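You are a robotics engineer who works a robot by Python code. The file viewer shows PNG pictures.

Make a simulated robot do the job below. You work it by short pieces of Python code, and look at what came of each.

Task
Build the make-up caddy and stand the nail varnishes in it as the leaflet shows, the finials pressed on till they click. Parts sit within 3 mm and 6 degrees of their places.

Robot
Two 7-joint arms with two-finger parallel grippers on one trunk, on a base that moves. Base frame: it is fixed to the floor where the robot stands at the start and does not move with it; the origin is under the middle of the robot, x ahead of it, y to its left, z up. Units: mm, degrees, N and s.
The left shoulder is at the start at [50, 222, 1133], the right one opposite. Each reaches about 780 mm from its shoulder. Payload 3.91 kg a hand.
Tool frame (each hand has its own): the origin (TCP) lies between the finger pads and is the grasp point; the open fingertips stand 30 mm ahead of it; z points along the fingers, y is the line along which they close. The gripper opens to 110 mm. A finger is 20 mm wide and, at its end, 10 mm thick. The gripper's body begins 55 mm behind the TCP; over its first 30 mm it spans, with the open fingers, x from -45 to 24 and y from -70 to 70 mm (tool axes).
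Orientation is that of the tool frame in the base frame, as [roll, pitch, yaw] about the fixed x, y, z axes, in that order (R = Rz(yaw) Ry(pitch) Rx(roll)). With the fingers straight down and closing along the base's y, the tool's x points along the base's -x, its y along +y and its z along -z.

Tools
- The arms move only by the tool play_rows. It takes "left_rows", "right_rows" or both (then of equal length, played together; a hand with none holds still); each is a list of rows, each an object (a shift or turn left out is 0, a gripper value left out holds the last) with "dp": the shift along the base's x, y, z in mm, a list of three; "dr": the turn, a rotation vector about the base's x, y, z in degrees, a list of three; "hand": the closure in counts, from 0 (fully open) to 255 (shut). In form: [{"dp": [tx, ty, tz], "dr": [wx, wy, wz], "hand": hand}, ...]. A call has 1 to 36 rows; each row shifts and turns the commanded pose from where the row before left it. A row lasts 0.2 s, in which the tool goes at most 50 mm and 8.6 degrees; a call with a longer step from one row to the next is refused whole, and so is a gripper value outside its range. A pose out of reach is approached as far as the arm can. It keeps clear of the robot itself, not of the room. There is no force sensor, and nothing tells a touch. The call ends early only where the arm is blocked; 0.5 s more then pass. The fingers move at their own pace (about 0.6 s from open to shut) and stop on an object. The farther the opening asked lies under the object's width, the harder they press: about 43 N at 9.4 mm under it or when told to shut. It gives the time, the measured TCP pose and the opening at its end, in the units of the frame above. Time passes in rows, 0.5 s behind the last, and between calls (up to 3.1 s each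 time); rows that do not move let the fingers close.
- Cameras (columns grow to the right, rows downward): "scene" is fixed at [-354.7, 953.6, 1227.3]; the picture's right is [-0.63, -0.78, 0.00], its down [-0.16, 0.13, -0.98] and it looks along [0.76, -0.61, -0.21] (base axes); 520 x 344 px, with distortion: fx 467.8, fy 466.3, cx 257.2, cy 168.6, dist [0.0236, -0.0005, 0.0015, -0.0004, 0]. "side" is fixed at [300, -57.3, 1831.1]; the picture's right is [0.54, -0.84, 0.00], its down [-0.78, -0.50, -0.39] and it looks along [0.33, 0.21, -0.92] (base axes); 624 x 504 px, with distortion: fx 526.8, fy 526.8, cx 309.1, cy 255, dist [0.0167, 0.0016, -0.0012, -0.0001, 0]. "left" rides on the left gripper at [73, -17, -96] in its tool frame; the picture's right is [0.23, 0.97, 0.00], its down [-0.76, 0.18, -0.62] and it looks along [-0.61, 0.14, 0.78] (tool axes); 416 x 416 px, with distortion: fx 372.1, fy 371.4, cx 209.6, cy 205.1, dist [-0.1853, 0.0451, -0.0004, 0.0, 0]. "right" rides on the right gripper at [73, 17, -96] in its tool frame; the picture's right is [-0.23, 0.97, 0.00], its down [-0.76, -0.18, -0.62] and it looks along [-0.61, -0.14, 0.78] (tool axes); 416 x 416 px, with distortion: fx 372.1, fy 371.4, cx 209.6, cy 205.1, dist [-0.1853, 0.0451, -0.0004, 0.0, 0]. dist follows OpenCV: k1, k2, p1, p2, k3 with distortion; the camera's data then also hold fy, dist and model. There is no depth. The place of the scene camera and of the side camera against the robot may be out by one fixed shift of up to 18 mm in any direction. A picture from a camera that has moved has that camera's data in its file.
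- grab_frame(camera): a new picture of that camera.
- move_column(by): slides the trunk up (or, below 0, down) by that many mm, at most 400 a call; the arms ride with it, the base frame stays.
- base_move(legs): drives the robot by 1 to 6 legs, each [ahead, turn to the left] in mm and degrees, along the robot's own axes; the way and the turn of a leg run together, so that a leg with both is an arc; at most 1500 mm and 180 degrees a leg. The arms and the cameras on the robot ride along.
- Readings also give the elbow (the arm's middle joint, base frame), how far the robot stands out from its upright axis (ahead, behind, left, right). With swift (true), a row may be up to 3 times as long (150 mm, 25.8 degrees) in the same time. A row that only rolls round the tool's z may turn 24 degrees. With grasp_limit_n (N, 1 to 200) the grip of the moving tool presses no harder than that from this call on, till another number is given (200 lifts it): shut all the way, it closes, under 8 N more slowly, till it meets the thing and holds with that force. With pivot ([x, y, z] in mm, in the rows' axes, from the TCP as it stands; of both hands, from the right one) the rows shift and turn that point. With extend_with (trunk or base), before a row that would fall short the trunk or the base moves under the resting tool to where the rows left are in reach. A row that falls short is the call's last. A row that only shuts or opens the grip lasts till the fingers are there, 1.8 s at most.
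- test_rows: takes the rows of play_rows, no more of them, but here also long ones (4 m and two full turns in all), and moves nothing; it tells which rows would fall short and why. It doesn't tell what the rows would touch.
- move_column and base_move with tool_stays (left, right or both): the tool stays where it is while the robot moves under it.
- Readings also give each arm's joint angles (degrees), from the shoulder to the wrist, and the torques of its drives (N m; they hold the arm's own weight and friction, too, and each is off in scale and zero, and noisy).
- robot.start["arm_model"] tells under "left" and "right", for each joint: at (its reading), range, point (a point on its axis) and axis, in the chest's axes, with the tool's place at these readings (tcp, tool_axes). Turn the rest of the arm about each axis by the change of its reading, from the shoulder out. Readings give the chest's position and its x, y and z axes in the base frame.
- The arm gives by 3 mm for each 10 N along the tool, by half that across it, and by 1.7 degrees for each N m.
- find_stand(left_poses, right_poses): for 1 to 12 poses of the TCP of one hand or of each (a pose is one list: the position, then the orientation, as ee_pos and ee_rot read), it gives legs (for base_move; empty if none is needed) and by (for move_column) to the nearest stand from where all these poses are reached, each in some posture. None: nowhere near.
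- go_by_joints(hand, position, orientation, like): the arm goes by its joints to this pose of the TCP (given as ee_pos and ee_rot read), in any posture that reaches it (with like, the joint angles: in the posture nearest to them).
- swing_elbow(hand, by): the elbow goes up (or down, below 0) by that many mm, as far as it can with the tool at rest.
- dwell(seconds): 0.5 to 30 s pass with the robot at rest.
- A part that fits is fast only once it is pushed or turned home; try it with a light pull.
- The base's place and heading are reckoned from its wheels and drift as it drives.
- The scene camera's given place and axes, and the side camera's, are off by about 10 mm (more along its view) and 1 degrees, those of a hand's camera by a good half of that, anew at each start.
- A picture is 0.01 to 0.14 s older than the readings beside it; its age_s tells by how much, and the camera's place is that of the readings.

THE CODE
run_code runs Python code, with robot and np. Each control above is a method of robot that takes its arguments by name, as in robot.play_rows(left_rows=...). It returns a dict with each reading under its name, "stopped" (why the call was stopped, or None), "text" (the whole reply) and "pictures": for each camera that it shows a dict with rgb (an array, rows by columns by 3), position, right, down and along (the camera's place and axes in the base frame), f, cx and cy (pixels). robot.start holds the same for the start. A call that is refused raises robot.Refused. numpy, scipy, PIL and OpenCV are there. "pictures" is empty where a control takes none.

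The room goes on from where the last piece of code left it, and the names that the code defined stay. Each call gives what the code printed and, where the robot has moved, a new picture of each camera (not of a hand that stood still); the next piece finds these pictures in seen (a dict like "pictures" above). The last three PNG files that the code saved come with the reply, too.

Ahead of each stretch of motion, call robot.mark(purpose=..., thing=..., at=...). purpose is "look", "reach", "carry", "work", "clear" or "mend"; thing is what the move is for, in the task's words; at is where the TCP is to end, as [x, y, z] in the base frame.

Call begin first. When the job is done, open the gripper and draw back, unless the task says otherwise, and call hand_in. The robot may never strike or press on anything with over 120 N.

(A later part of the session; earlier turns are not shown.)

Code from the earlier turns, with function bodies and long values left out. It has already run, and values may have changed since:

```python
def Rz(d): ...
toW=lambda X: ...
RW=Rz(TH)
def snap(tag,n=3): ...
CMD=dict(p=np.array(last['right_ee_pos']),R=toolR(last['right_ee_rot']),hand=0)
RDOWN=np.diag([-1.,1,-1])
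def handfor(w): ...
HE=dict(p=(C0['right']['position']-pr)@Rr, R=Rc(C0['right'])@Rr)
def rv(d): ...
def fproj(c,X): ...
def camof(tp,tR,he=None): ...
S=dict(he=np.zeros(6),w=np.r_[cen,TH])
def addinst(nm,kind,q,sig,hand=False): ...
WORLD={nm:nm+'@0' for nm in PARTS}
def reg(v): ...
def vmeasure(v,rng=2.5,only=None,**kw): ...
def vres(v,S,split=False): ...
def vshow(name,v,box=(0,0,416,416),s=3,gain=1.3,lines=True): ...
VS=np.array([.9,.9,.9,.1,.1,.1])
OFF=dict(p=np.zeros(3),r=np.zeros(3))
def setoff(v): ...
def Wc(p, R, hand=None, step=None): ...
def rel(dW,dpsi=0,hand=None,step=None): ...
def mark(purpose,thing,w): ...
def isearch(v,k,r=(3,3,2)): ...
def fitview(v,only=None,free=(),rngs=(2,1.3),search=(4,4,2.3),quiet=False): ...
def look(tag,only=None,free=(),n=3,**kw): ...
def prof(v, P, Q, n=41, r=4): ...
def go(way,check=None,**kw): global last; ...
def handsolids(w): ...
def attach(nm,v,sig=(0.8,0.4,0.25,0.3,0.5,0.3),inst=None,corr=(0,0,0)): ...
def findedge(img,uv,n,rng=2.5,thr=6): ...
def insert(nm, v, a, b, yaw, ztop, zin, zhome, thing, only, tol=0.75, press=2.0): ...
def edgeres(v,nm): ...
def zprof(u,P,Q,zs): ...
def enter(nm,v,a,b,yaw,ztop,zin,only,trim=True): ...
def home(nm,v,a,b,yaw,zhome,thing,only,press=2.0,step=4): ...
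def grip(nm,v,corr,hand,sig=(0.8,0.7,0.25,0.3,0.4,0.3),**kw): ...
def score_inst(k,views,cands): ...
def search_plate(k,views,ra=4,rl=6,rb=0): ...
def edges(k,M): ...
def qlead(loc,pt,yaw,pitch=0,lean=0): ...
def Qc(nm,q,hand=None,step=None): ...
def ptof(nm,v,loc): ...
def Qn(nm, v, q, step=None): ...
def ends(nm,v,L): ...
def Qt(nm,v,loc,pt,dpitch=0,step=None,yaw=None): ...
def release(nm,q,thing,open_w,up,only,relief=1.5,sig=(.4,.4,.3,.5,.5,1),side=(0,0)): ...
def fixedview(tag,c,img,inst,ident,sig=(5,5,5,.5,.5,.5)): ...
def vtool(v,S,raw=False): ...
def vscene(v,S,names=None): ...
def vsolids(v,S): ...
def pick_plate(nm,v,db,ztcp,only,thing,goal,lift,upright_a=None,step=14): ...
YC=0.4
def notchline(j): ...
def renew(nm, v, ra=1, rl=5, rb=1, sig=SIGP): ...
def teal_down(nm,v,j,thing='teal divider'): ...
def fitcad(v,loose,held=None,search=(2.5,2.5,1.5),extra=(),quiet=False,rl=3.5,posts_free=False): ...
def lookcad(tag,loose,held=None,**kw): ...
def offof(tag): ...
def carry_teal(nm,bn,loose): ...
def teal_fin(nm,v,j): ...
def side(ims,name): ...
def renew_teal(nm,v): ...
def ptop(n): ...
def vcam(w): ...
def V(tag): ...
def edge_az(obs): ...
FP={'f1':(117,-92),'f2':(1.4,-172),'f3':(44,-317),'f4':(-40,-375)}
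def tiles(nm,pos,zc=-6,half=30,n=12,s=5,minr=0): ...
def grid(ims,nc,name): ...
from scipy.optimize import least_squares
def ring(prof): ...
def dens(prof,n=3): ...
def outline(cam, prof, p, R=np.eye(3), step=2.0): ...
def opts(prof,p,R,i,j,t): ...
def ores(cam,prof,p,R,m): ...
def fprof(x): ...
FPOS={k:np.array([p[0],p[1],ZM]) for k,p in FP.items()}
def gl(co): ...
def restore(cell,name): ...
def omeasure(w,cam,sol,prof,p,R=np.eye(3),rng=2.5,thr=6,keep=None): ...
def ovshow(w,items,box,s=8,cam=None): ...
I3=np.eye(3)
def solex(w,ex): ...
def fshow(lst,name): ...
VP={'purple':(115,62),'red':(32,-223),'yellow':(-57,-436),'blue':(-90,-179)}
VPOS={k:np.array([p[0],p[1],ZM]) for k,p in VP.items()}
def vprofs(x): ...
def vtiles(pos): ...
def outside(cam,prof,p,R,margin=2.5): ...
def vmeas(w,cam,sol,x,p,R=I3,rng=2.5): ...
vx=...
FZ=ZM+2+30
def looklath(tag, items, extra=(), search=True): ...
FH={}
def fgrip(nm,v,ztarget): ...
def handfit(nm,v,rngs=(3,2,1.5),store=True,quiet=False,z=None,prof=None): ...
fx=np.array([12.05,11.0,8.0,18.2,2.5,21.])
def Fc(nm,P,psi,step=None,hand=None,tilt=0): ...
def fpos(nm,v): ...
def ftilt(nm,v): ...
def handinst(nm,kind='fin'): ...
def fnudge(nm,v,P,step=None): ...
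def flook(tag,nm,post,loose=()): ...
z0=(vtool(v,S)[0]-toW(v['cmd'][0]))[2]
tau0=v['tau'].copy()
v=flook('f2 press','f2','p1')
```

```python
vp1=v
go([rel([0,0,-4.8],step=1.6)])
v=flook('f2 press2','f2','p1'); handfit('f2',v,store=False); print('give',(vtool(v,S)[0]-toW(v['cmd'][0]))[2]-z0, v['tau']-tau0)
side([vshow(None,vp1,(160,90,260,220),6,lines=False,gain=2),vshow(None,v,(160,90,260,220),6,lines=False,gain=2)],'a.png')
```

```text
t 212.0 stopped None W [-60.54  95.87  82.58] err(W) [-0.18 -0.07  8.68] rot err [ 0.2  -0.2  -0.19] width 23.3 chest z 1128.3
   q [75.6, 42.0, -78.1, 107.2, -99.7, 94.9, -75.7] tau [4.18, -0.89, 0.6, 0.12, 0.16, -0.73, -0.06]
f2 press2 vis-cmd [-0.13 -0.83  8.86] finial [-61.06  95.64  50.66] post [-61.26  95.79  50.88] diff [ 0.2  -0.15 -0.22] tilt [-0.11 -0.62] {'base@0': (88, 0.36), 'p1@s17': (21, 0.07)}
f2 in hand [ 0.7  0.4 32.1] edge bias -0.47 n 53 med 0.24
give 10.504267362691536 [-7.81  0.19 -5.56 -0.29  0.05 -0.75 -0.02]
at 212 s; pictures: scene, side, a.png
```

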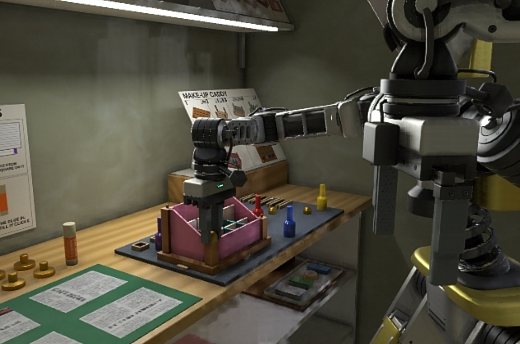

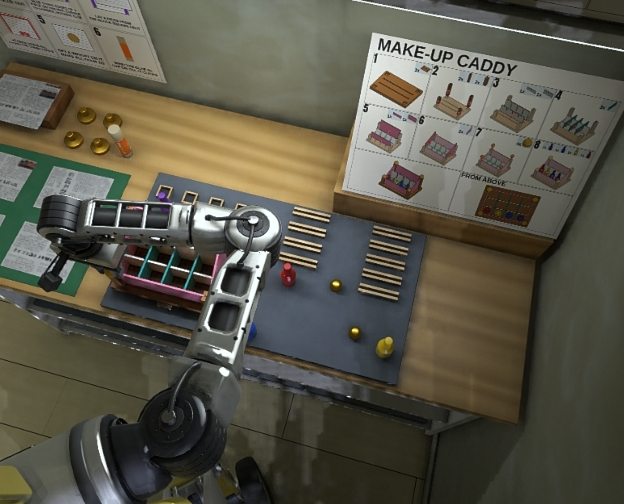

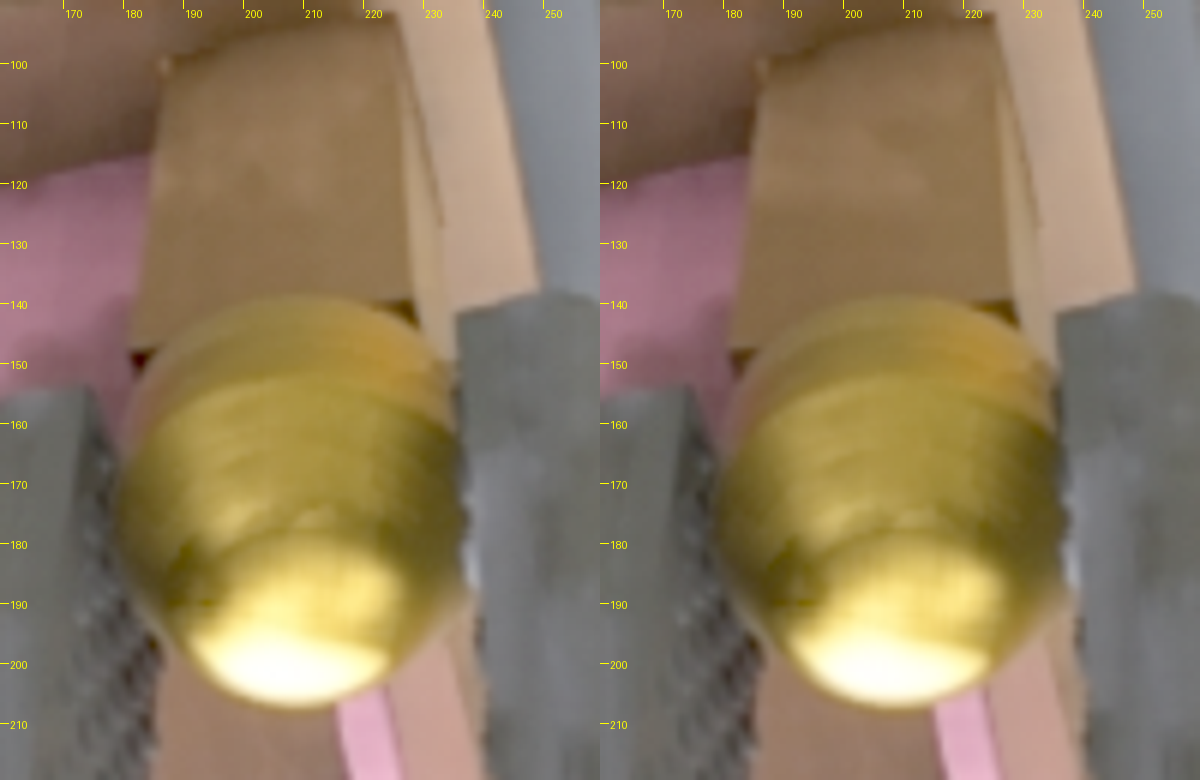

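```python
vp2=v
go([rel([0.3,0,10],step=5),rel([0.3,0,13],step=1.6)])
v=snap('f2 pull'); reg(v); v['skip']=('p1',)
fitcad(v,[],None,quiet=True); tp,tR=vtool(v,S); print('finial',fpos('f2',v),'vis-cmd',tp-toW(v['cmd'][0]),v['tau']-tau0); handfit('f2',v,store=False)
side([vshow(None,vp2,(160,70,260,220),6,lines=False,gain=2),vshow(None,v,(160,70,260,220),6,lines=True,gain=2)],'a.png')
```

```text
t 213.5 stopped None W [-61.14  94.7   85.78] err(W) [-1.08 -1.24 -1.12] rot err [0.2  0.   0.01] width 23.3 chest z 1127.9
   q [76.0, 42.2, -77.8, 107.5, -99.1, 95.4, -75.5] tau [11.95, -0.76, 6.36, 0.73, 0.47, -0.07, -0.15]
finial [-61.01  94.95  53.93] vis-cmd [-0.31 -1.46 -0.87] [-0.04  0.32  0.2   0.32  0.36 -0.09 -0.11]
f2 in hand [ 0.64  0.41 32.1 ] edge bias -0.45 n 54 med 0.24
at 213 s; pictures: scene, right, side, a.png
```

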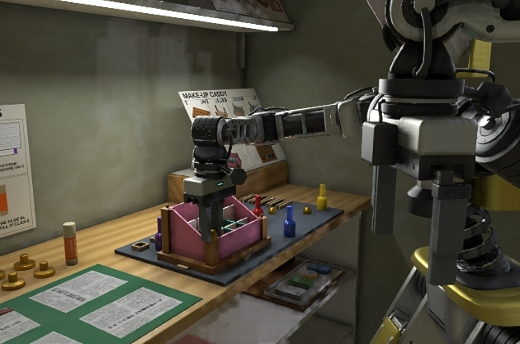

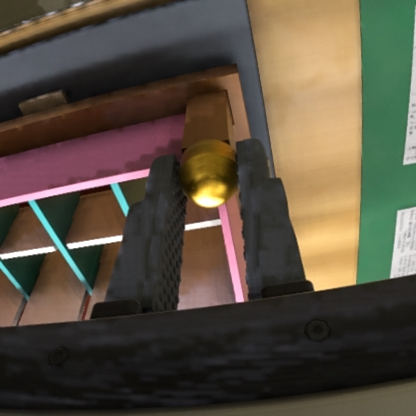

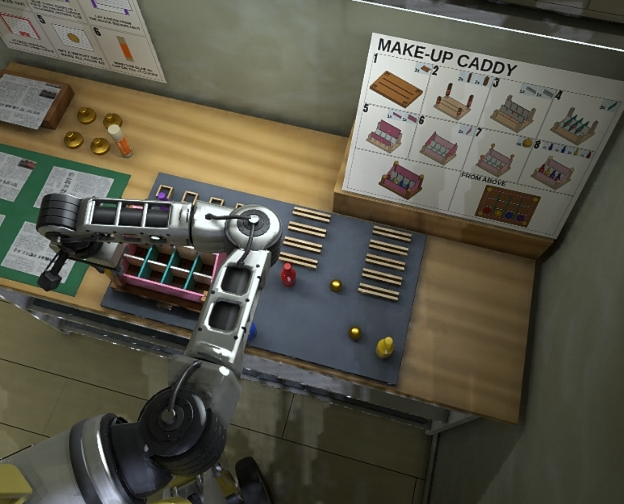

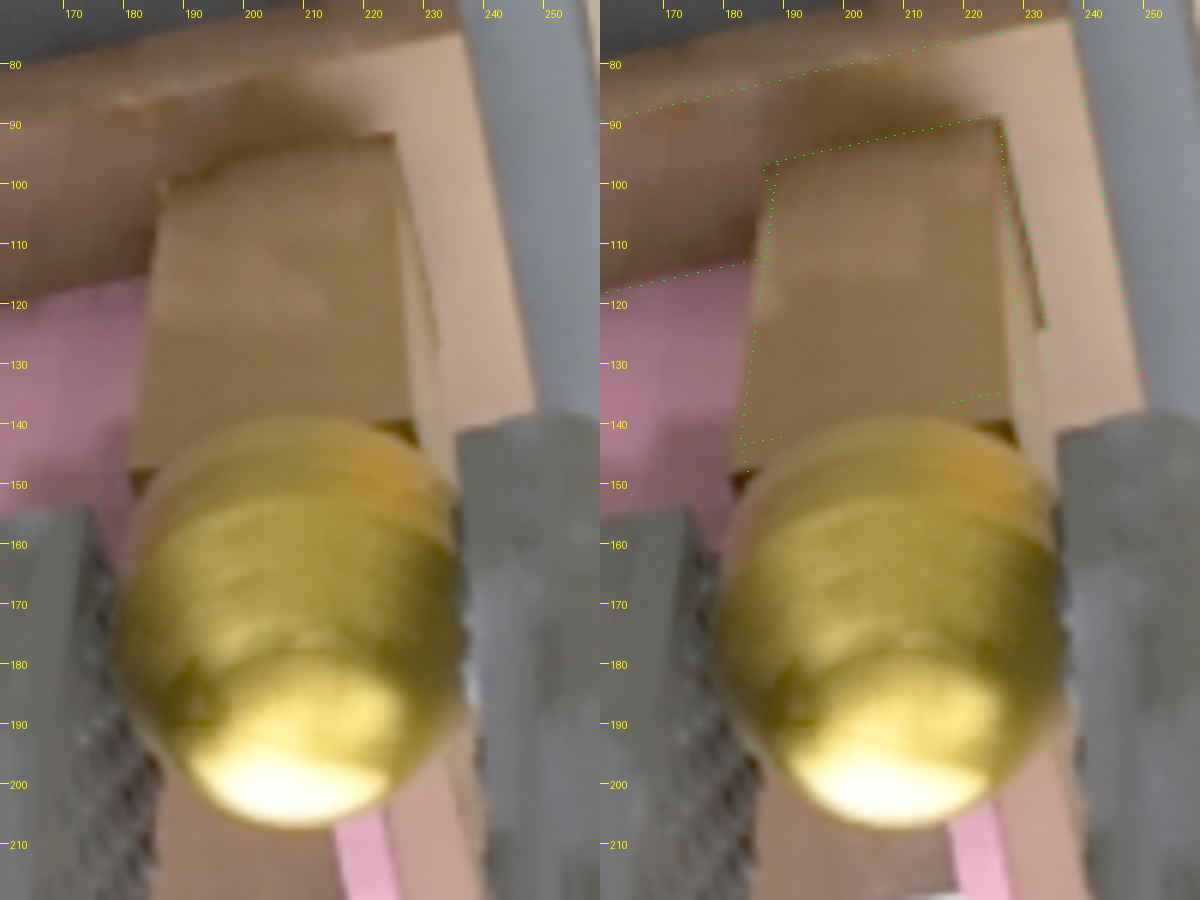

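```python
go([rel([0.5,0.4,-5.2],step=1.8)])
v=flook('f2 back','f2','p1'); print('give',(vtool(v,S)[0]-toW(v['cmd'][0]))[2]-z0)
if fpos('f2',v)[2]<51.5:
    mark('clear','finial',toW(CMD['p'])+[0,0,40])
    go([rel([0,0,1.5]),rel([0,0,1.5],hand=handfor(38)),rel([0,0,42],step=21)])
    addinst('f2@s','fin',np.r_[ptop('p1'),0,0,0],[1]*6); WORLD['f2']='f2@s'
    v=lookcad('f2 left',['p1'],None)
def seatfit(v,post,show=True):
    cam=vcam(v); sol=solex(v,list(FP)); T=ptop(post); x=np.zeros(4)
    for rng in (3,2,1.5):
        m=omeasure(v,cam,sol,fprof(fx),T+x[:3],rng=rng)
        r=least_squares(lambda x:np.r_[(ores(cam,fprof(fx),T+x[:3],I3,m)+x[3])/0.5,x[:2]/0.05],x,loss='soft_l1'); x=r.x
    print('finial on',post,'offset from seat',x[:3].round(2),'bias',x[3].round(2),'n',len(m[0]))
    uv=fproj(cam,T[None]+[0,0,5])[0].astype(int); x0,y0=max(uv[0]-50,0),max(uv[1]-55,0)
    return ovshow(v,[(fprof(fx),T,I3)],(x0,y0,x0+100,y0+100),7)
seatfit(v,'p1').save('a.png')
```

```text
t 214.3 stopped None W [-60.98  95.49  83.28] err(W) [-1.42 -0.85  1.58] rot err [0.3  0.2  0.11] width 23.3 chest z 1128.0
   q [75.6, 42.2, -78.0, 107.2, -99.4, 95.0, -75.9] tau [10.04, -0.68, 5.16, -0.15, 0.04, -0.25, -0.15]
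f2 back vis-cmd [-0.53 -1.74  1.06] finial [-60.78  95.1   50.66] post [-61.1   95.16  50.89] diff [ 0.31 -0.06 -0.23] tilt [ 0.12 -0.55] {'base@0': (84, 0.38), 'p1@s18': (23, 0.2)}
give 2.6976689511364214
t 215.7 stopped None W [-60.7   94.76 123.58] err(W) [-1.14 -1.58 -0.12] rot err [0.3  0.1  0.11] width 38.2 chest z 1127.9
   q [79.7, 42.1, -75.3, 107.8, -94.9, 99.4, -75.0] tau [11.85, -1.07, 6.45, 0.29, 0.16, -0.03, -0.1]
f2 left vis delta [-1.03  0.16 -1.79  0.01  0.01  0.01] | tcp [-60.99  93.93 123.41] | vis-cmd [-1.43 -2.41 -0.29]
    {'base@0': (122, 0.22), 'p1@s19': (14, 0.25), 'p2@s10': (27, 0.97), 'p4@s1': (4, 0.84), 'kF@s1': (164, 0.15), 'wF@s15': (82, 0.18), 'wB@s16': (104, 0.19), 't1@s3': (60, 0.16), 't2@s2': (46, 0.18), 't3@s1': (15, 0.31), 's1@s': (104, 0.27), 's2@s': (1, 0.05)}
    {'p1': [-60.39, 95.37, -10.31, -0.57, -0.32, 90.32]}
finial on p1 offset from seat [-0.01 -0.07  0.25] bias 0.09 n 76
at 216 s; pictures: scene, right, side, a.png
```

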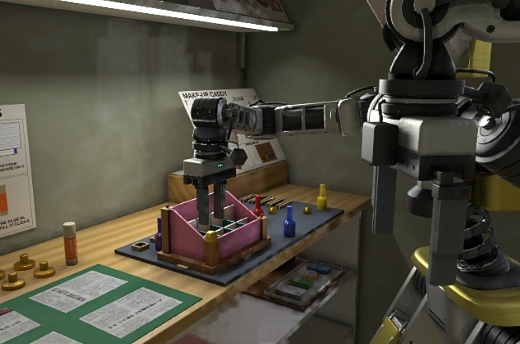

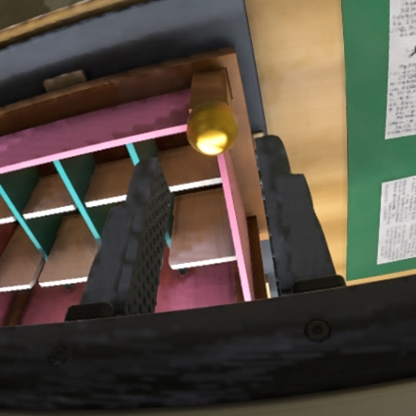

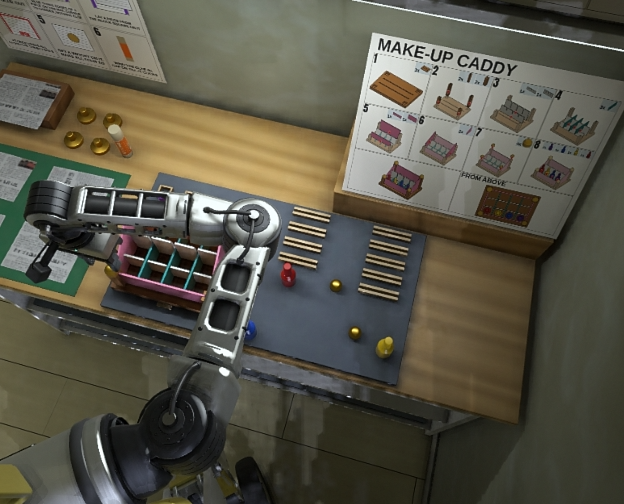

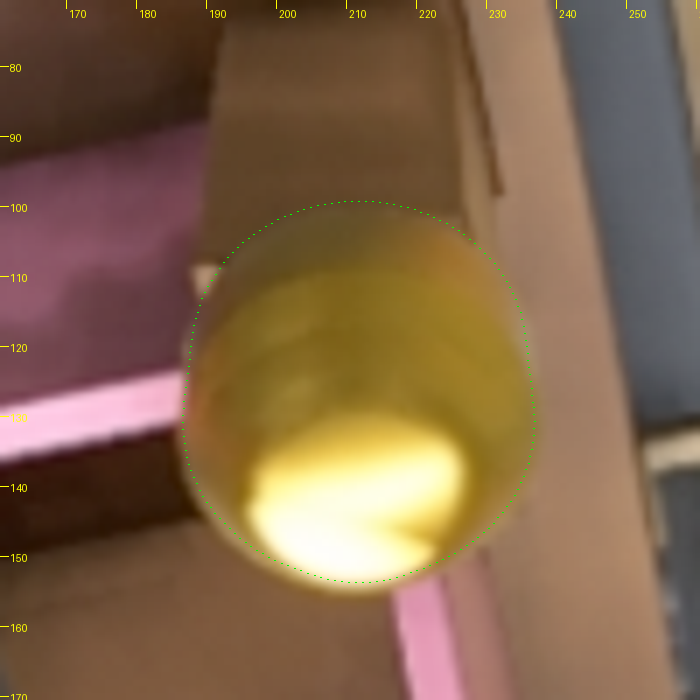

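```python
OFF['p']=np.array([-0.5,-1.5,-1.2]); OFF['r']=np.zeros(3)
p=FPOS['f3']; mark('reach','finial',[p[0],p[1],FZ])
go([Wc([-32,-130,124],0,step=47),Wc([36,-298,112],-16,step=47),Wc([p[0],p[1]+1,84],-20,step=35),Wc([p[0],p[1],46],-20,step=20)])
v=looklath('over f3',['f3','red','f4'])
ovshow(v,[(fprof(fx),FPOS['f3'],I3)],(0,0,416,320),3).save('a.png')
```

```text
t 218.7 stopped None W [  43.48 -318.01   47.18] err(W) [-1.28 -1.65 -0.02] rot err [0.36 0.4  0.11] width 38.2 chest z 1126.6
   q [68.0, 111.8, -88.6, 108.9, -87.9, 69.5, -122.7] tau [2.72, 4.04, 6.15, -0.29, 0.03, 0.09, -0.01]
over f3 vis delta [ 1.15  0.5  -0.16 -1.    1.   -0.74] tcp [  45.   -316.84   45.47] vis-cmd [ 0.24 -0.48 -1.73] n 173 med 0.4199792124597507
at 219 s; pictures: scene, right, side, a.png
```

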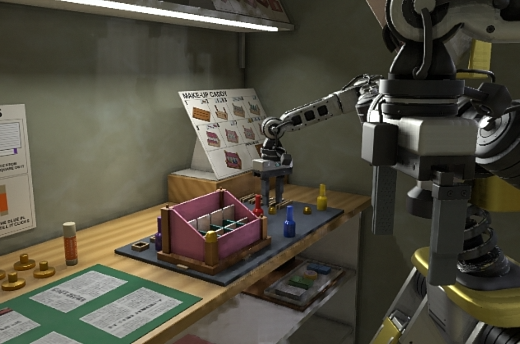

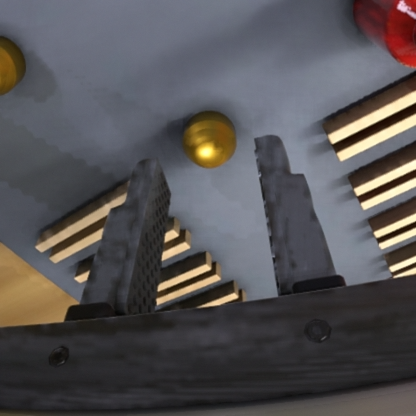

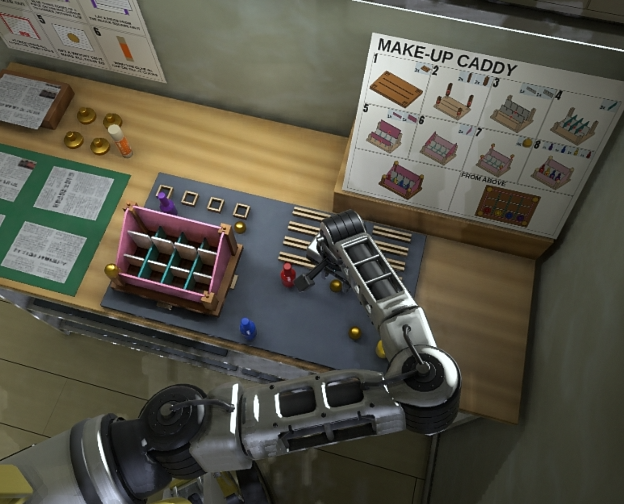

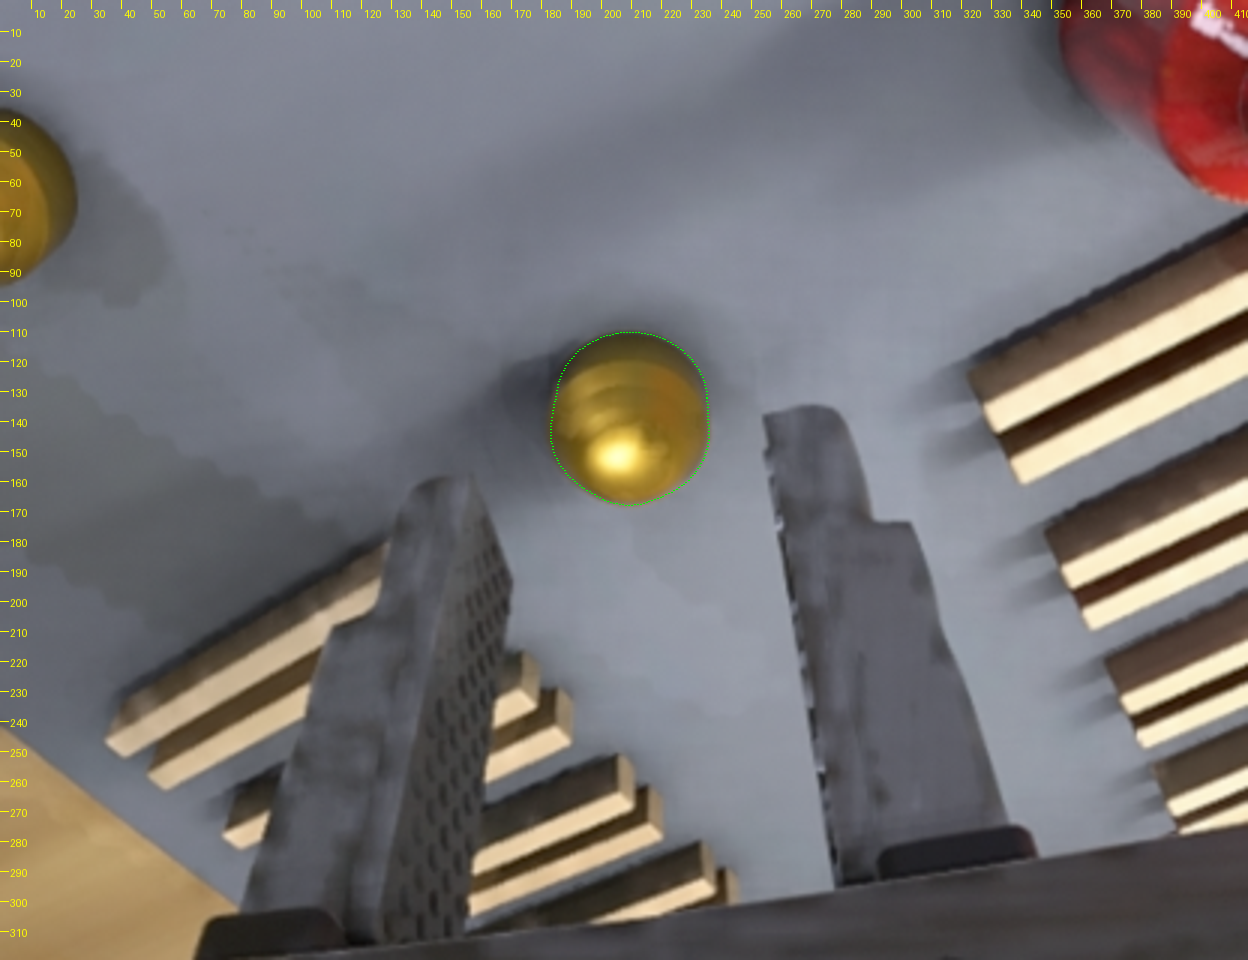

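```python
def rob(r,c): return np.sign(r)*np.sqrt(2*c*c*(np.sqrt(1+(r/c)**2)-1))
def fitlath(v,items,extra=(),psig=0.7):
    sol=solex(v,list(FP)+list(VP)); n=len(items); x=np.zeros(6+2*n); POS={nm:(FPOS if nm in FP else VPOS)[nm] for nm in items}
    pos=lambda x,a:POS[items[a]]+np.r_[x[6+2*a:8+2*a],0]
    S[v['id']][:]=0; v['m']={}
    for rng in (6,4,2.5,1.6):
        cam=vcam(v); ms=[]
        for a,nm in enumerate(items):
            if nm in FP:
                m=omeasure(v,cam,sol,fprof(fx),pos(x,a),rng=rng)
                if m is not None: ms.append((fprof(fx),a,m))
            else: ms+=[(vprofs(vx)[b],a,m) for b,m in vmeas(v,cam,sol,vx,pos(x,a),rng=rng)]
        if extra and rng<3: vmeasure(v,rng,list(extra))
        def f(x):
            S[v['id']][:]=x[:6]; cam=vcam(v); r=[rob(ores(cam,P,pos(x,a),I3,m),max(.4,rng/4))/1.5 for P,a,m in ms]
            if v['m']: r.append(rob(vres(v,S),0.35)/0.7)
            return np.r_[np.concatenate(r),x[:6]/VS,x[6:]/psig]
        r=least_squares(f,x); x=r.x; f(x)
    for a,nm in enumerate(items): POS[nm][:]=pos(x,a)
    tp,tR=vtool(v,S); print(v['tag'],'vis delta',x[:6].round(2),'shift',x[6:].round(2),'tcp',tp,'vis-cmd',tp-toW(v['cmd'][0]),'n',len(r.fun)); return v
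def looklath(tag,items,extra=(),**kw):
    v=snap(tag); reg(v); return fitlath(v,items,extra,**kw)
fitlath(v,['f3','red','f4'])
def handfit2(nm,v,store=True,zs=1.0):
    cam=camof(np.zeros(3),np.eye(3),HE); sol=handsolids(v['w']); h=FH[nm]; x=np.r_[h['p'][0],h['p'][2],-0.45]; prof=fprof(fx)
    P=lambda x:np.array([x[0],0.40,x[1]])
    for rng in (3,2,1.5):
        m=omeasure(v,cam,sol,prof,P(x),h['R'],rng=rng)
        r=least_squares(lambda x:np.r_[rob(ores(cam,prof,P(x),h['R'],m)+x[2],0.4)/0.5,(x[1]-h['p0'][2])/zs,(x[2]+0.45)/0.1],x); x=r.x
    print(v['tag'],'in hand',P(x).round(2),'bias',x[2].round(2),'n',len(m[0]),'sd',np.sqrt(np.diag(np.linalg.inv(r.jac.T@r.jac))).round(2))
    if store: h['p']=P(x)
    return ovshow(v,[(prof,P(x),h['R'])],(160,110,260,230),7,cam=cam)
for tg in ['f2 lifted','f2 hover','f2 aim','f2 in','f2 press','f2 press2','f2 pull']: handfit2('f2',V(tg),False,zs=5)
```

```text
over f3 vis delta [ 0.03 -0.6  -0.41  0.    0.01 -0.02] shift [-0.41 -0.11 -0.47  0.07  0.86  0.4 ] tcp [  43.89 -317.94   45.23] vis-cmd [-0.87 -1.58 -1.97] n 181
f2 lifted in hand [ 0.79  0.4  32.23] bias -0.47 n 57 sd [0.21 0.31 0.09]
f2 hover in hand [ 0.71  0.4  32.16] bias -0.44 n 54 sd [0.22 0.32 0.08]
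f2 aim in hand [ 1.44  0.4  31.03] bias -0.5 n 58 sd [0.19 0.28 0.08]
f2 in in hand [ 1.17  0.4  31.35] bias -0.46 n 61 sd [0.18 0.27 0.08]
f2 press in hand [ 1.28  0.4  31.21] bias -0.49 n 60 sd [0.18 0.27 0.08]
f2 press2 in hand [ 0.8   0.4  31.95] bias -0.47 n 52 sd [0.21 0.31 0.08]
f2 pull in hand [ 0.66  0.4  32.08] bias -0.46 n 53 sd [0.21 0.31 0.08]
at 219 s; pictures: none, as the robot has not moved
```

```python
def fpick(nm,v,psi,items,goal,lift,extra=(),tilt=0,zup=2.2):
    setoff(v); OFF['r']=np.zeros(3); R=Rz(psi)@rv(np.array([0,tilt,0.]))@RDOWN
    tcp=FPOS[nm]-R@np.array([0,YC,30+zup])
    go([Wc(tcp,R,step=10)])
    v=looklath('at '+nm,items,extra,psig=0.4); tp,tR=vtool(v,S)
    fgrip(nm,v,tcp[2] if abs(tp[2]-tcp[2])>1.0 else tp[2]); handinst(nm)
    mark('carry','finial',goal)
    go([rel([0,0,22],step=22)]+[rel(d,step=30) for d in lift])
    v=snap(nm+' lifted'); reg(v); v['m']={}
    handfit2(nm,v,zs=0.45).save('a.png'); return v
v=fpick('f3',v,-20,['f3','red','f4'],[60,95.3,133],[[-6,6,82]])
```

```text
t 219.6 stopped None W [  44.49 -318.46   17.68] err(W) [-0.09 -1.7  -0.7 ] rot err [0.45 0.37 0.11] width 38.2 chest z 1134.2
   q [65.9, 109.0, -93.2, 106.8, -89.5, 62.9, -122.1] tau [2.5, 3.88, 5.8, -0.09, 0.05, -0.01, -0.04]
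at f3 vis delta [-0.97 -0.35 -1.38 -0.01  0.01  0.02] shift [-0.03  0.11  0.22 -0.04  0.    0.  ] tcp [  44.9  -318.14   15.98] vis-cmd [ 0.32 -1.38 -2.4 ] n 149
t 220.2 stopped None W [  44.3  -318.39   17.68] err(W) [-0.28 -1.63 -0.7 ] rot err [0.45 0.37 0.11] width 22.9 chest z 1134.2
   q [65.9, 109.0, -93.2, 106.8, -89.5, 62.9, -122.1] tau [2.3, 3.68, 5.82, -0.17, 0.15, 0.02, -0.16]
seen in hand [ 0.9  -0.15 31.78]
t 221.4 stopped None W [  38.77 -311.65   98.88] err(W) [ 0.19 -0.9  -1.5 ] rot err [0.36 0.4  0.11] width 22.9 chest z 1135.6
   q [71.1, 114.4, -82.4, 112.0, -86.0, 78.1, -121.8] tau [1.73, 2.46, 5.99, -0.87, 0.25, 0.05, -0.09]
f3 lifted in hand [ 0.78  0.4  31.25] bias -0.26 n 56 sd [0.16 0.24 0.08]
at 221 s; pictures: scene, right, side, a.png
```

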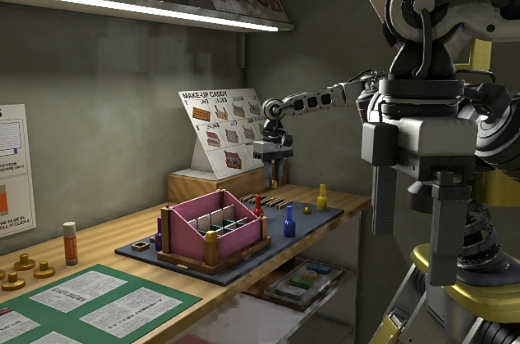

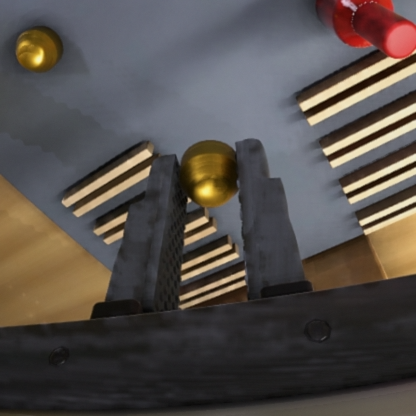

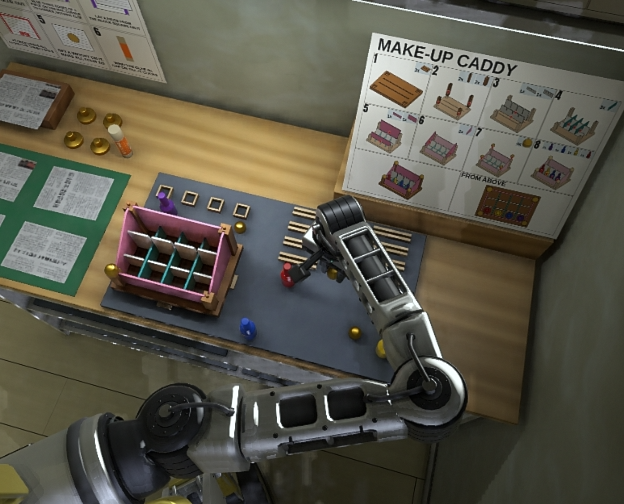

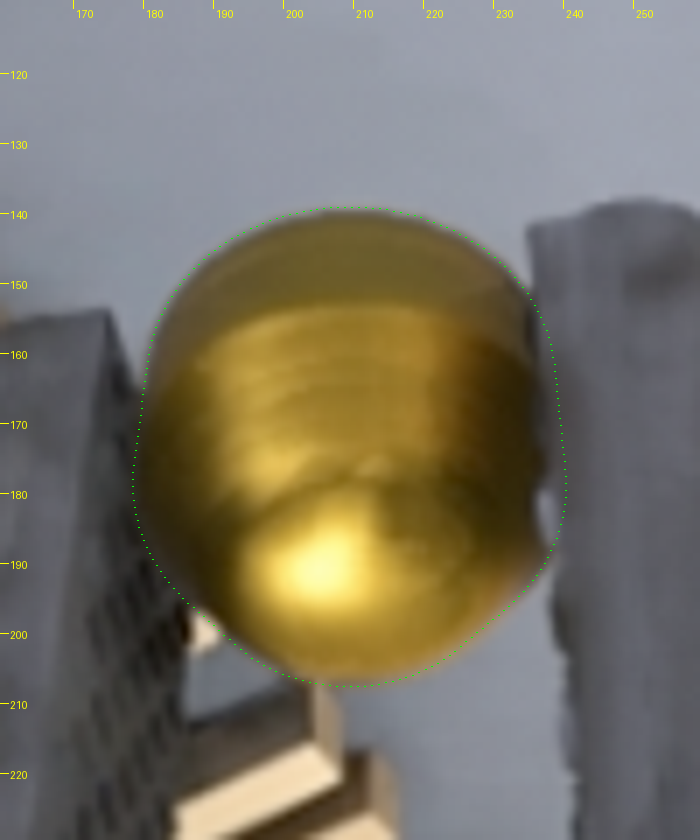

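```python
FH['f3']['p']=np.array([0.55,0.4,31.6]); handinst('f3')
OFF['p']=np.array([-0.6,-0.8,-0.5]); OFF['r']=np.zeros(3)
T=ptop('p2'); print(T)
go([Fc('f3',[18,-175,108],-6,step=45),Fc('f3',[14,-30,122],0,step=47),Fc('f3',[52,84,121],0,step=42),Fc('f3',[T[0],T[1],113.5],0,step=10)])
v=flook('f3 hover','f3','p2',['kB','s1'])
side([vshow(None,v,(150,60,270,220),5),vshow(None,v,(150,60,270,220),5,lines=False,gain=2)],'a.png')
```

```text
[ 59.92  95.7  100.75]
t 224.4 stopped None W [ 59.5   94.42 145.68] err(W) [-1.57 -1.68  0.08] rot err [0.1  0.2  0.01] width 22.9 chest z 1135.5
   q [81.0, 41.2, -71.3, 83.0, -98.2, 101.7, -99.5] tau [14.46, -0.38, 6.25, 1.01, 0.07, -0.17, -0.11]
f3 hover vis-cmd [-1.42 -1.56 -0.31] finial [ 59.06  94.98 113.69] post [ 59.47  95.72 100.75] diff [-0.41 -0.75 12.94] tilt [-0.31  0.03] {'base@0': (73, 0.1), 'p2@s11': (74, 0.24)}
at 224 s; pictures: scene, right, side, a.png
```

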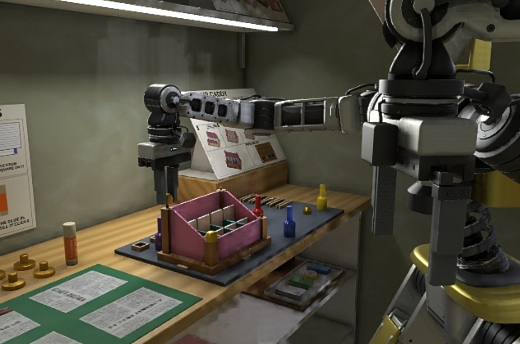

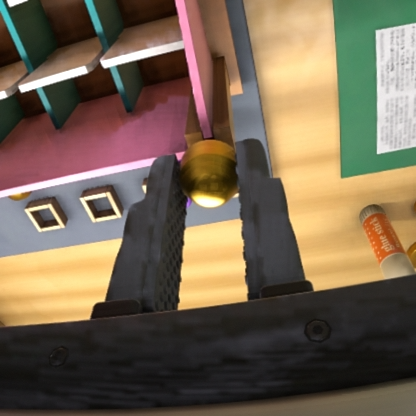

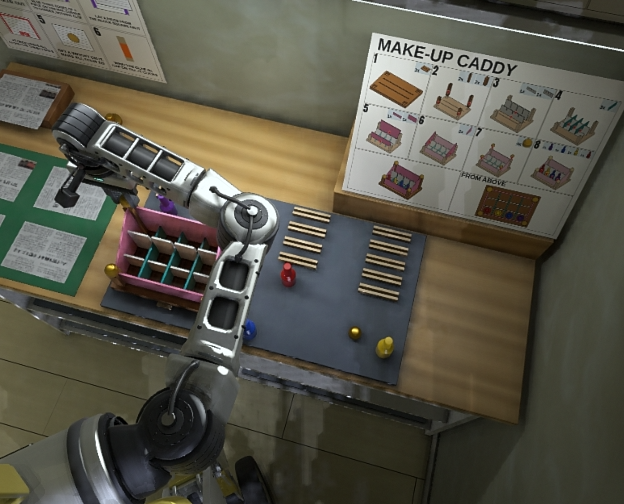

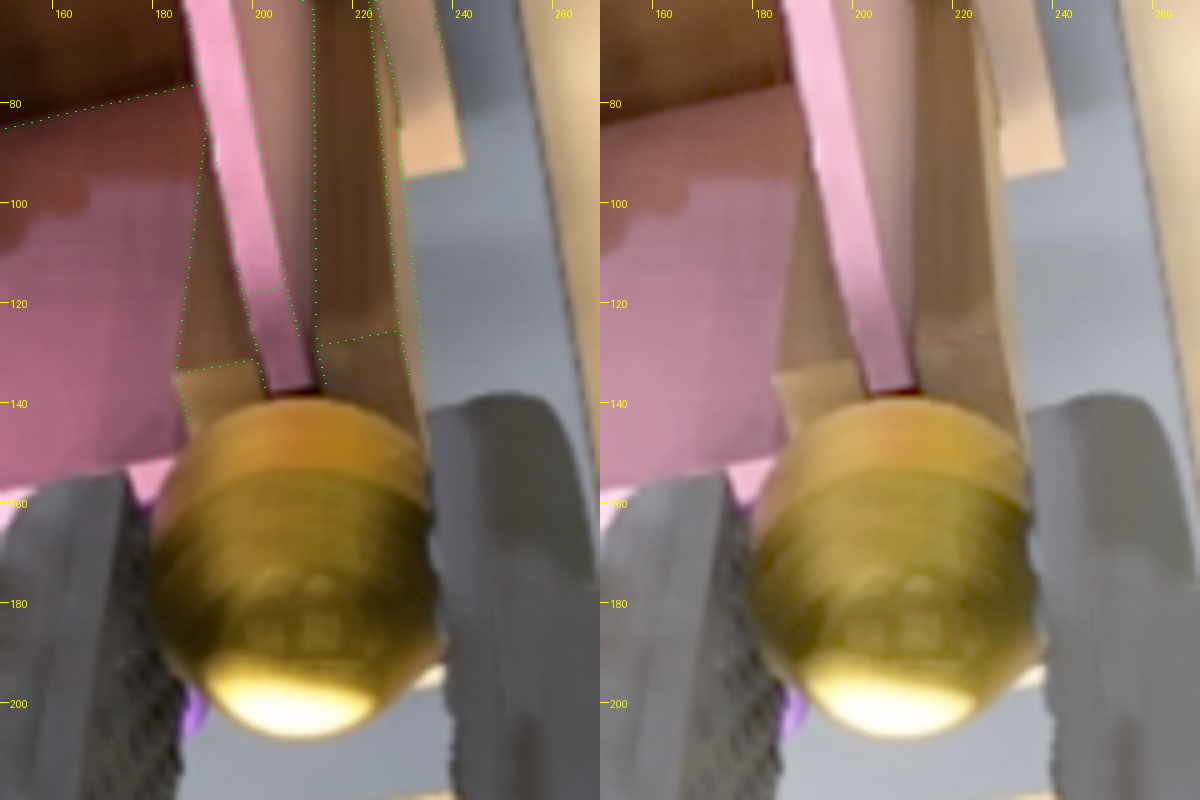

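```python
def fenter(nm,v,post,loose=(),tol=0.5):
    T=ptop(post); F=fpos(nm,v)
    for it in range(3):
        if np.hypot(*(F-T)[:2])<tol: break
        go([fnudge(nm,v,[T[0],T[1],T[2]+10.6])])
        v=flook(nm+' aim',nm,post,loose); T=ptop(post); F=fpos(nm,v); tol+=0.1
    go([fnudge(nm,v,[F[0]+0.6*(T[0]-F[0]),F[1]+0.6*(T[1]-F[1]),T[2]+4.0],step=1.9)])
    v=flook(nm+' in',nm,post,loose); ok=(fpos(nm,v)-ptop(post))[2]<5.3; print('IN' if ok else 'NOT IN'); return v,ok
v,ok=fenter('f3',v,'p2'); handfit2('f3',v,store=False,zs=0.4)
side([vshow(None,v,(160,90,260,220),6),vshow(None,v,(160,90,260,220),6,lines=False,gain=2)],'a.png')
```

```text
t 225.0 stopped None W [ 61.9   94.66 142.98] err(W) [ 0.42 -2.19 -0.28] rot err [0.2  0.2  0.01] width 22.9 chest z 1135.5
   q [80.8, 41.1, -71.4, 82.7, -98.4, 101.4, -99.6] tau [13.48, -0.75, 5.82, 0.47, 0.08, -0.07, -0.15]
f3 aim vis-cmd [-0.93 -1.73 -0.19] finial [ 59.98  95.57 111.47] post [ 59.48  95.75 100.76] diff [ 0.49 -0.19 10.71] tilt [-0.36 -0.  ] {'base@0': (70, 0.1), 'p2@s12': (74, 0.19)}
t 226.0 stopped None W [ 61.21  95.74 134.68] err(W) [ 0.03 -1.22 -1.87] rot err [0.2  0.1  0.01] width 22.9 chest z 1135.5
   q [80.1, 41.0, -71.6, 82.8, -98.8, 100.5, -99.6] tau [13.68, -0.09, 6.22, 0.89, 0.14, -0.11, -0.1]
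f3 in vis-cmd [-1.07 -1.25 -0.69] finial [ 59.55  96.26 104.27] post [ 59.83  96.1  100.76] diff [-0.27  0.16  3.5 ] tilt [-0.37 -0.18] {'base@0': (70, 0.14), 'p2@s13': (68, 0.16)}
IN
f3 in in hand [ 0.49  0.4  31.91] bias -0.46 n 54 sd [0.16 0.24 0.08]
at 226 s; pictures: scene, right, side, a.png
```

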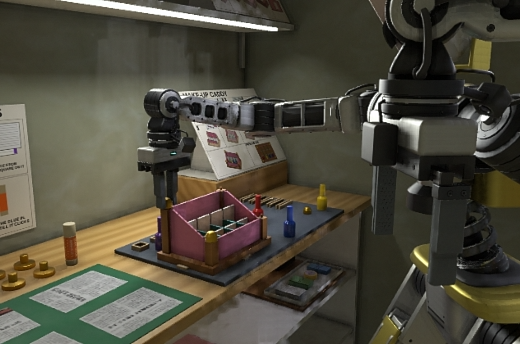

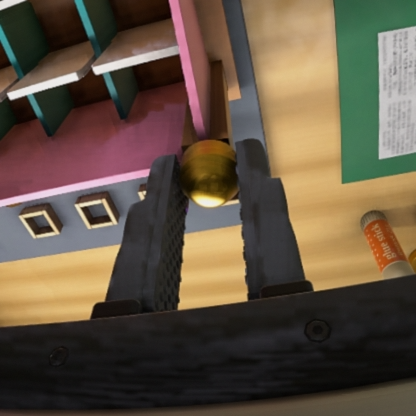

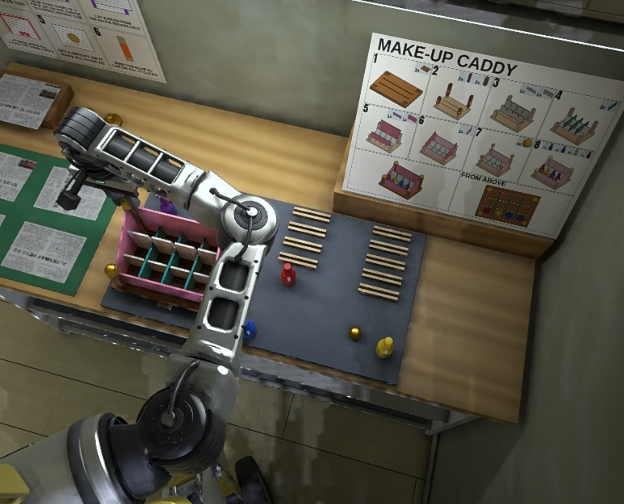

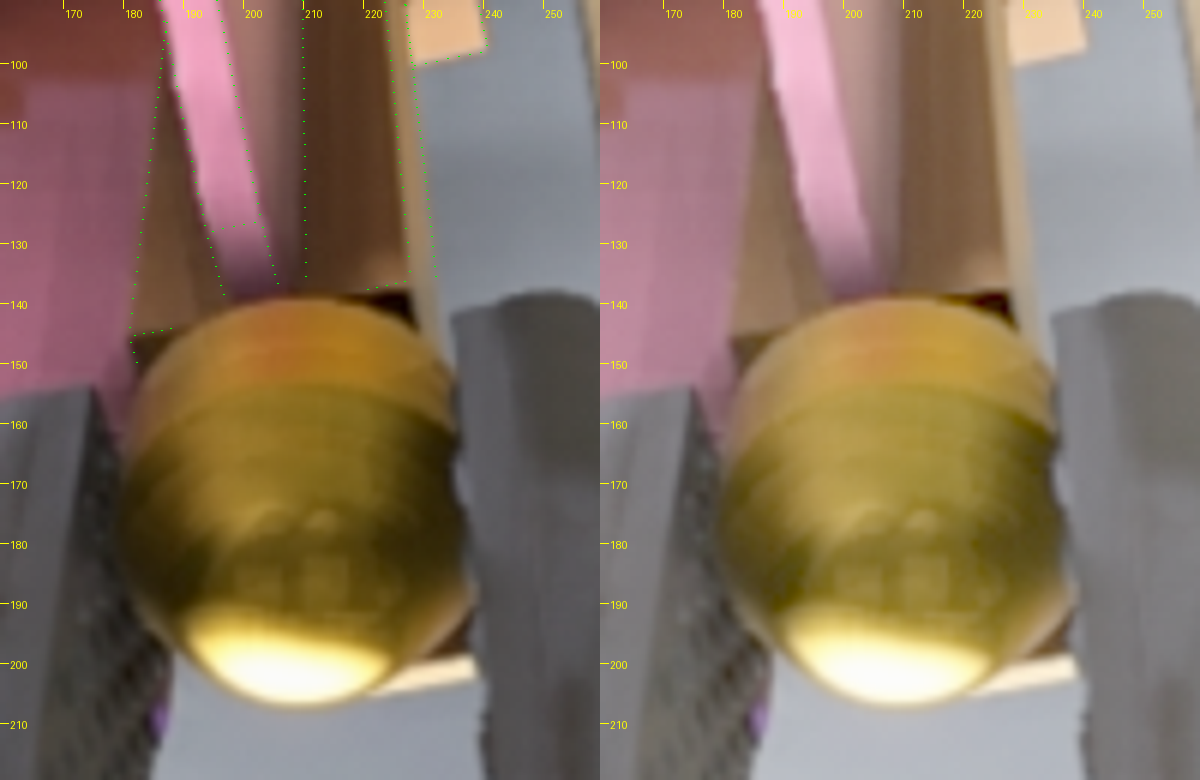

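```python
def fpress(nm,v,post,over=9.0,box=(160,70,260,220),shift=(0,0)):
    T=ptop(post); F=fpos(nm,v); mark('work','finial',vtool(v,S)[0]-[0,0,F[2]-T[2]])
    z0=(vtool(v,S)[0]-toW(v['cmd'][0]))[2]; tau0=v['tau'].copy()
    go([rel([shift[0],shift[1],-(F[2]-T[2]+over)],step=2.1)])
    a=flook(nm+' press',nm,post); give=(vtool(a,S)[0]-toW(a['cmd'][0]))[2]-z0; print('give',give,'dtau',(a['tau']-tau0).round(1)); handfit2(nm,a,store=False,zs=0.4)
    if (fpos(nm,a)-ptop(post))[2]>0.7: print('NOT SEATED'); vshow('a.png',a,box,6,lines=False,gain=2); return a,False
    go([rel([0,0,give-0.5],step=4.5),rel([0,0,give+2.4],step=1.5)])
    b=snap(nm+' pull'); reg(b); b['skip']=(post,); fitcad(b,[],None,quiet=True); print('pulled to',fpos(nm,b)-ptop(post)); handfit2(nm,b,store=False,zs=0.4)
    side([vshow(None,a,box,6,lines=False,gain=2),vshow(None,b,box,6,lines=True,gain=2)],'a.png'); return b,True
v,ok=fpress('f3',v,'p2',shift=(0.2,-0.4))
```

```text
t 227.4 stopped None W [ 59.6   95.02 134.18] err(W) [-1.79 -1.54 10.13] rot err [0.6  0.   0.01] width 22.9 chest z 1134.4
   q [79.7, 41.3, -71.6, 82.9, -99.0, 99.9, -99.8] tau [5.04, -0.27, 0.74, 0.11, -0.2, -0.36, -0.15]
f3 press vis-cmd [-1.8  -1.34  9.79] finial [ 59.09  95.94 102.25] post [ 59.68  96.07 100.77] diff [-0.59 -0.13  1.48] tilt [-0.49 -0.5 ] {'base@0': (69, 0.11), 'p2@s14': (65, 0.14)}
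give 10.482210739199488 dtau [-8.6 -0.2 -5.5 -0.8 -0.3 -0.2 -0. ]
f3 press in hand [ 0.52  0.4  31.87] bias -0.46 n 54 sd [0.16 0.24 0.08]
NOT SEATED
at 227 s; pictures: scene, side, a.png
```

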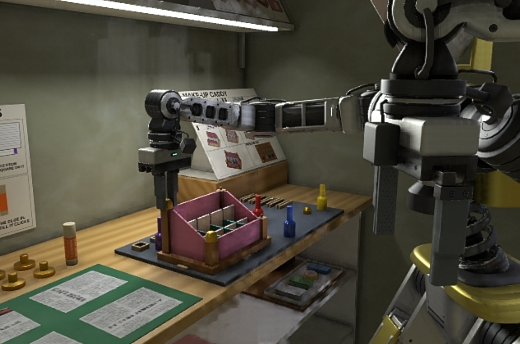

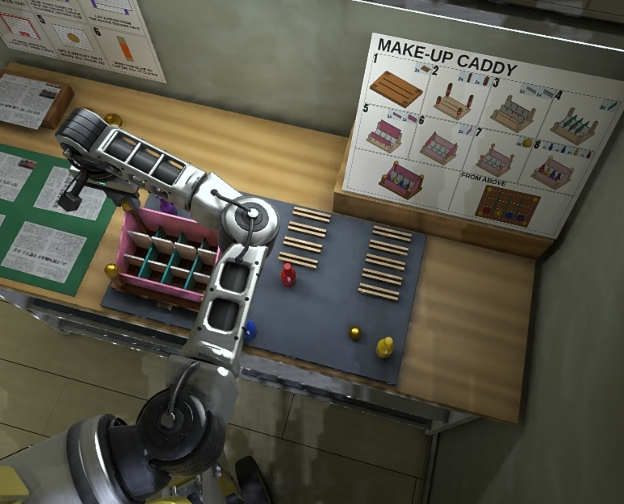

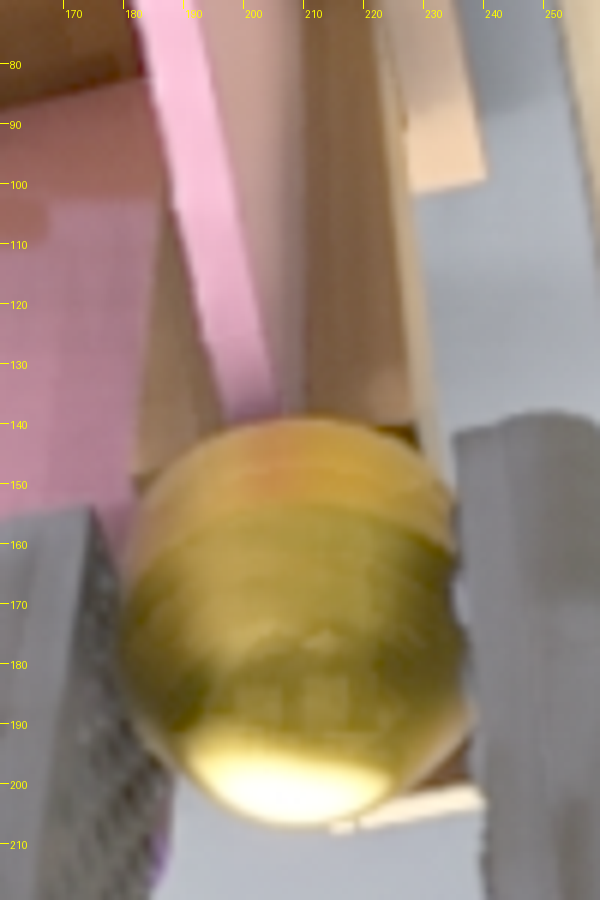

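```python
a=v; give=10.5; box=(160,70,260,220)
go([rel([0.3,0,give-0.5],step=5),rel([0.3,0,give+2.6],step=1.6)])
b=snap('f3 pull'); reg(b); b['skip']=('p2',); fitcad(b,[],None,quiet=True); print('pulled to',fpos('f3',b)-ptop('p2')); handfit2('f3',b,store=False,zs=0.4); v=b
side([vshow(None,a,box,6,lines=False,gain=2),vshow(None,b,box,6,lines=True,gain=2)],'a.png')
```

```text
t 228.8 stopped None W [ 60.67  95.08 136.28] err(W) [-1.02 -1.48 -0.87] rot err [0.3  0.4  0.01] width 22.9 chest z 1134.5
   q [80.1, 41.3, -71.5, 82.9, -98.7, 100.5, -99.7] tau [14.84, -0.29, 6.3, 0.21, -0.07, 0.27, 0.02]
pulled to [ 0.25 -0.54  3.23]
f3 pull in hand [ 0.54  0.4  31.86] bias -0.47 n 53 sd [0.16 0.24 0.08]
at 229 s; pictures: scene, side, a.png
```

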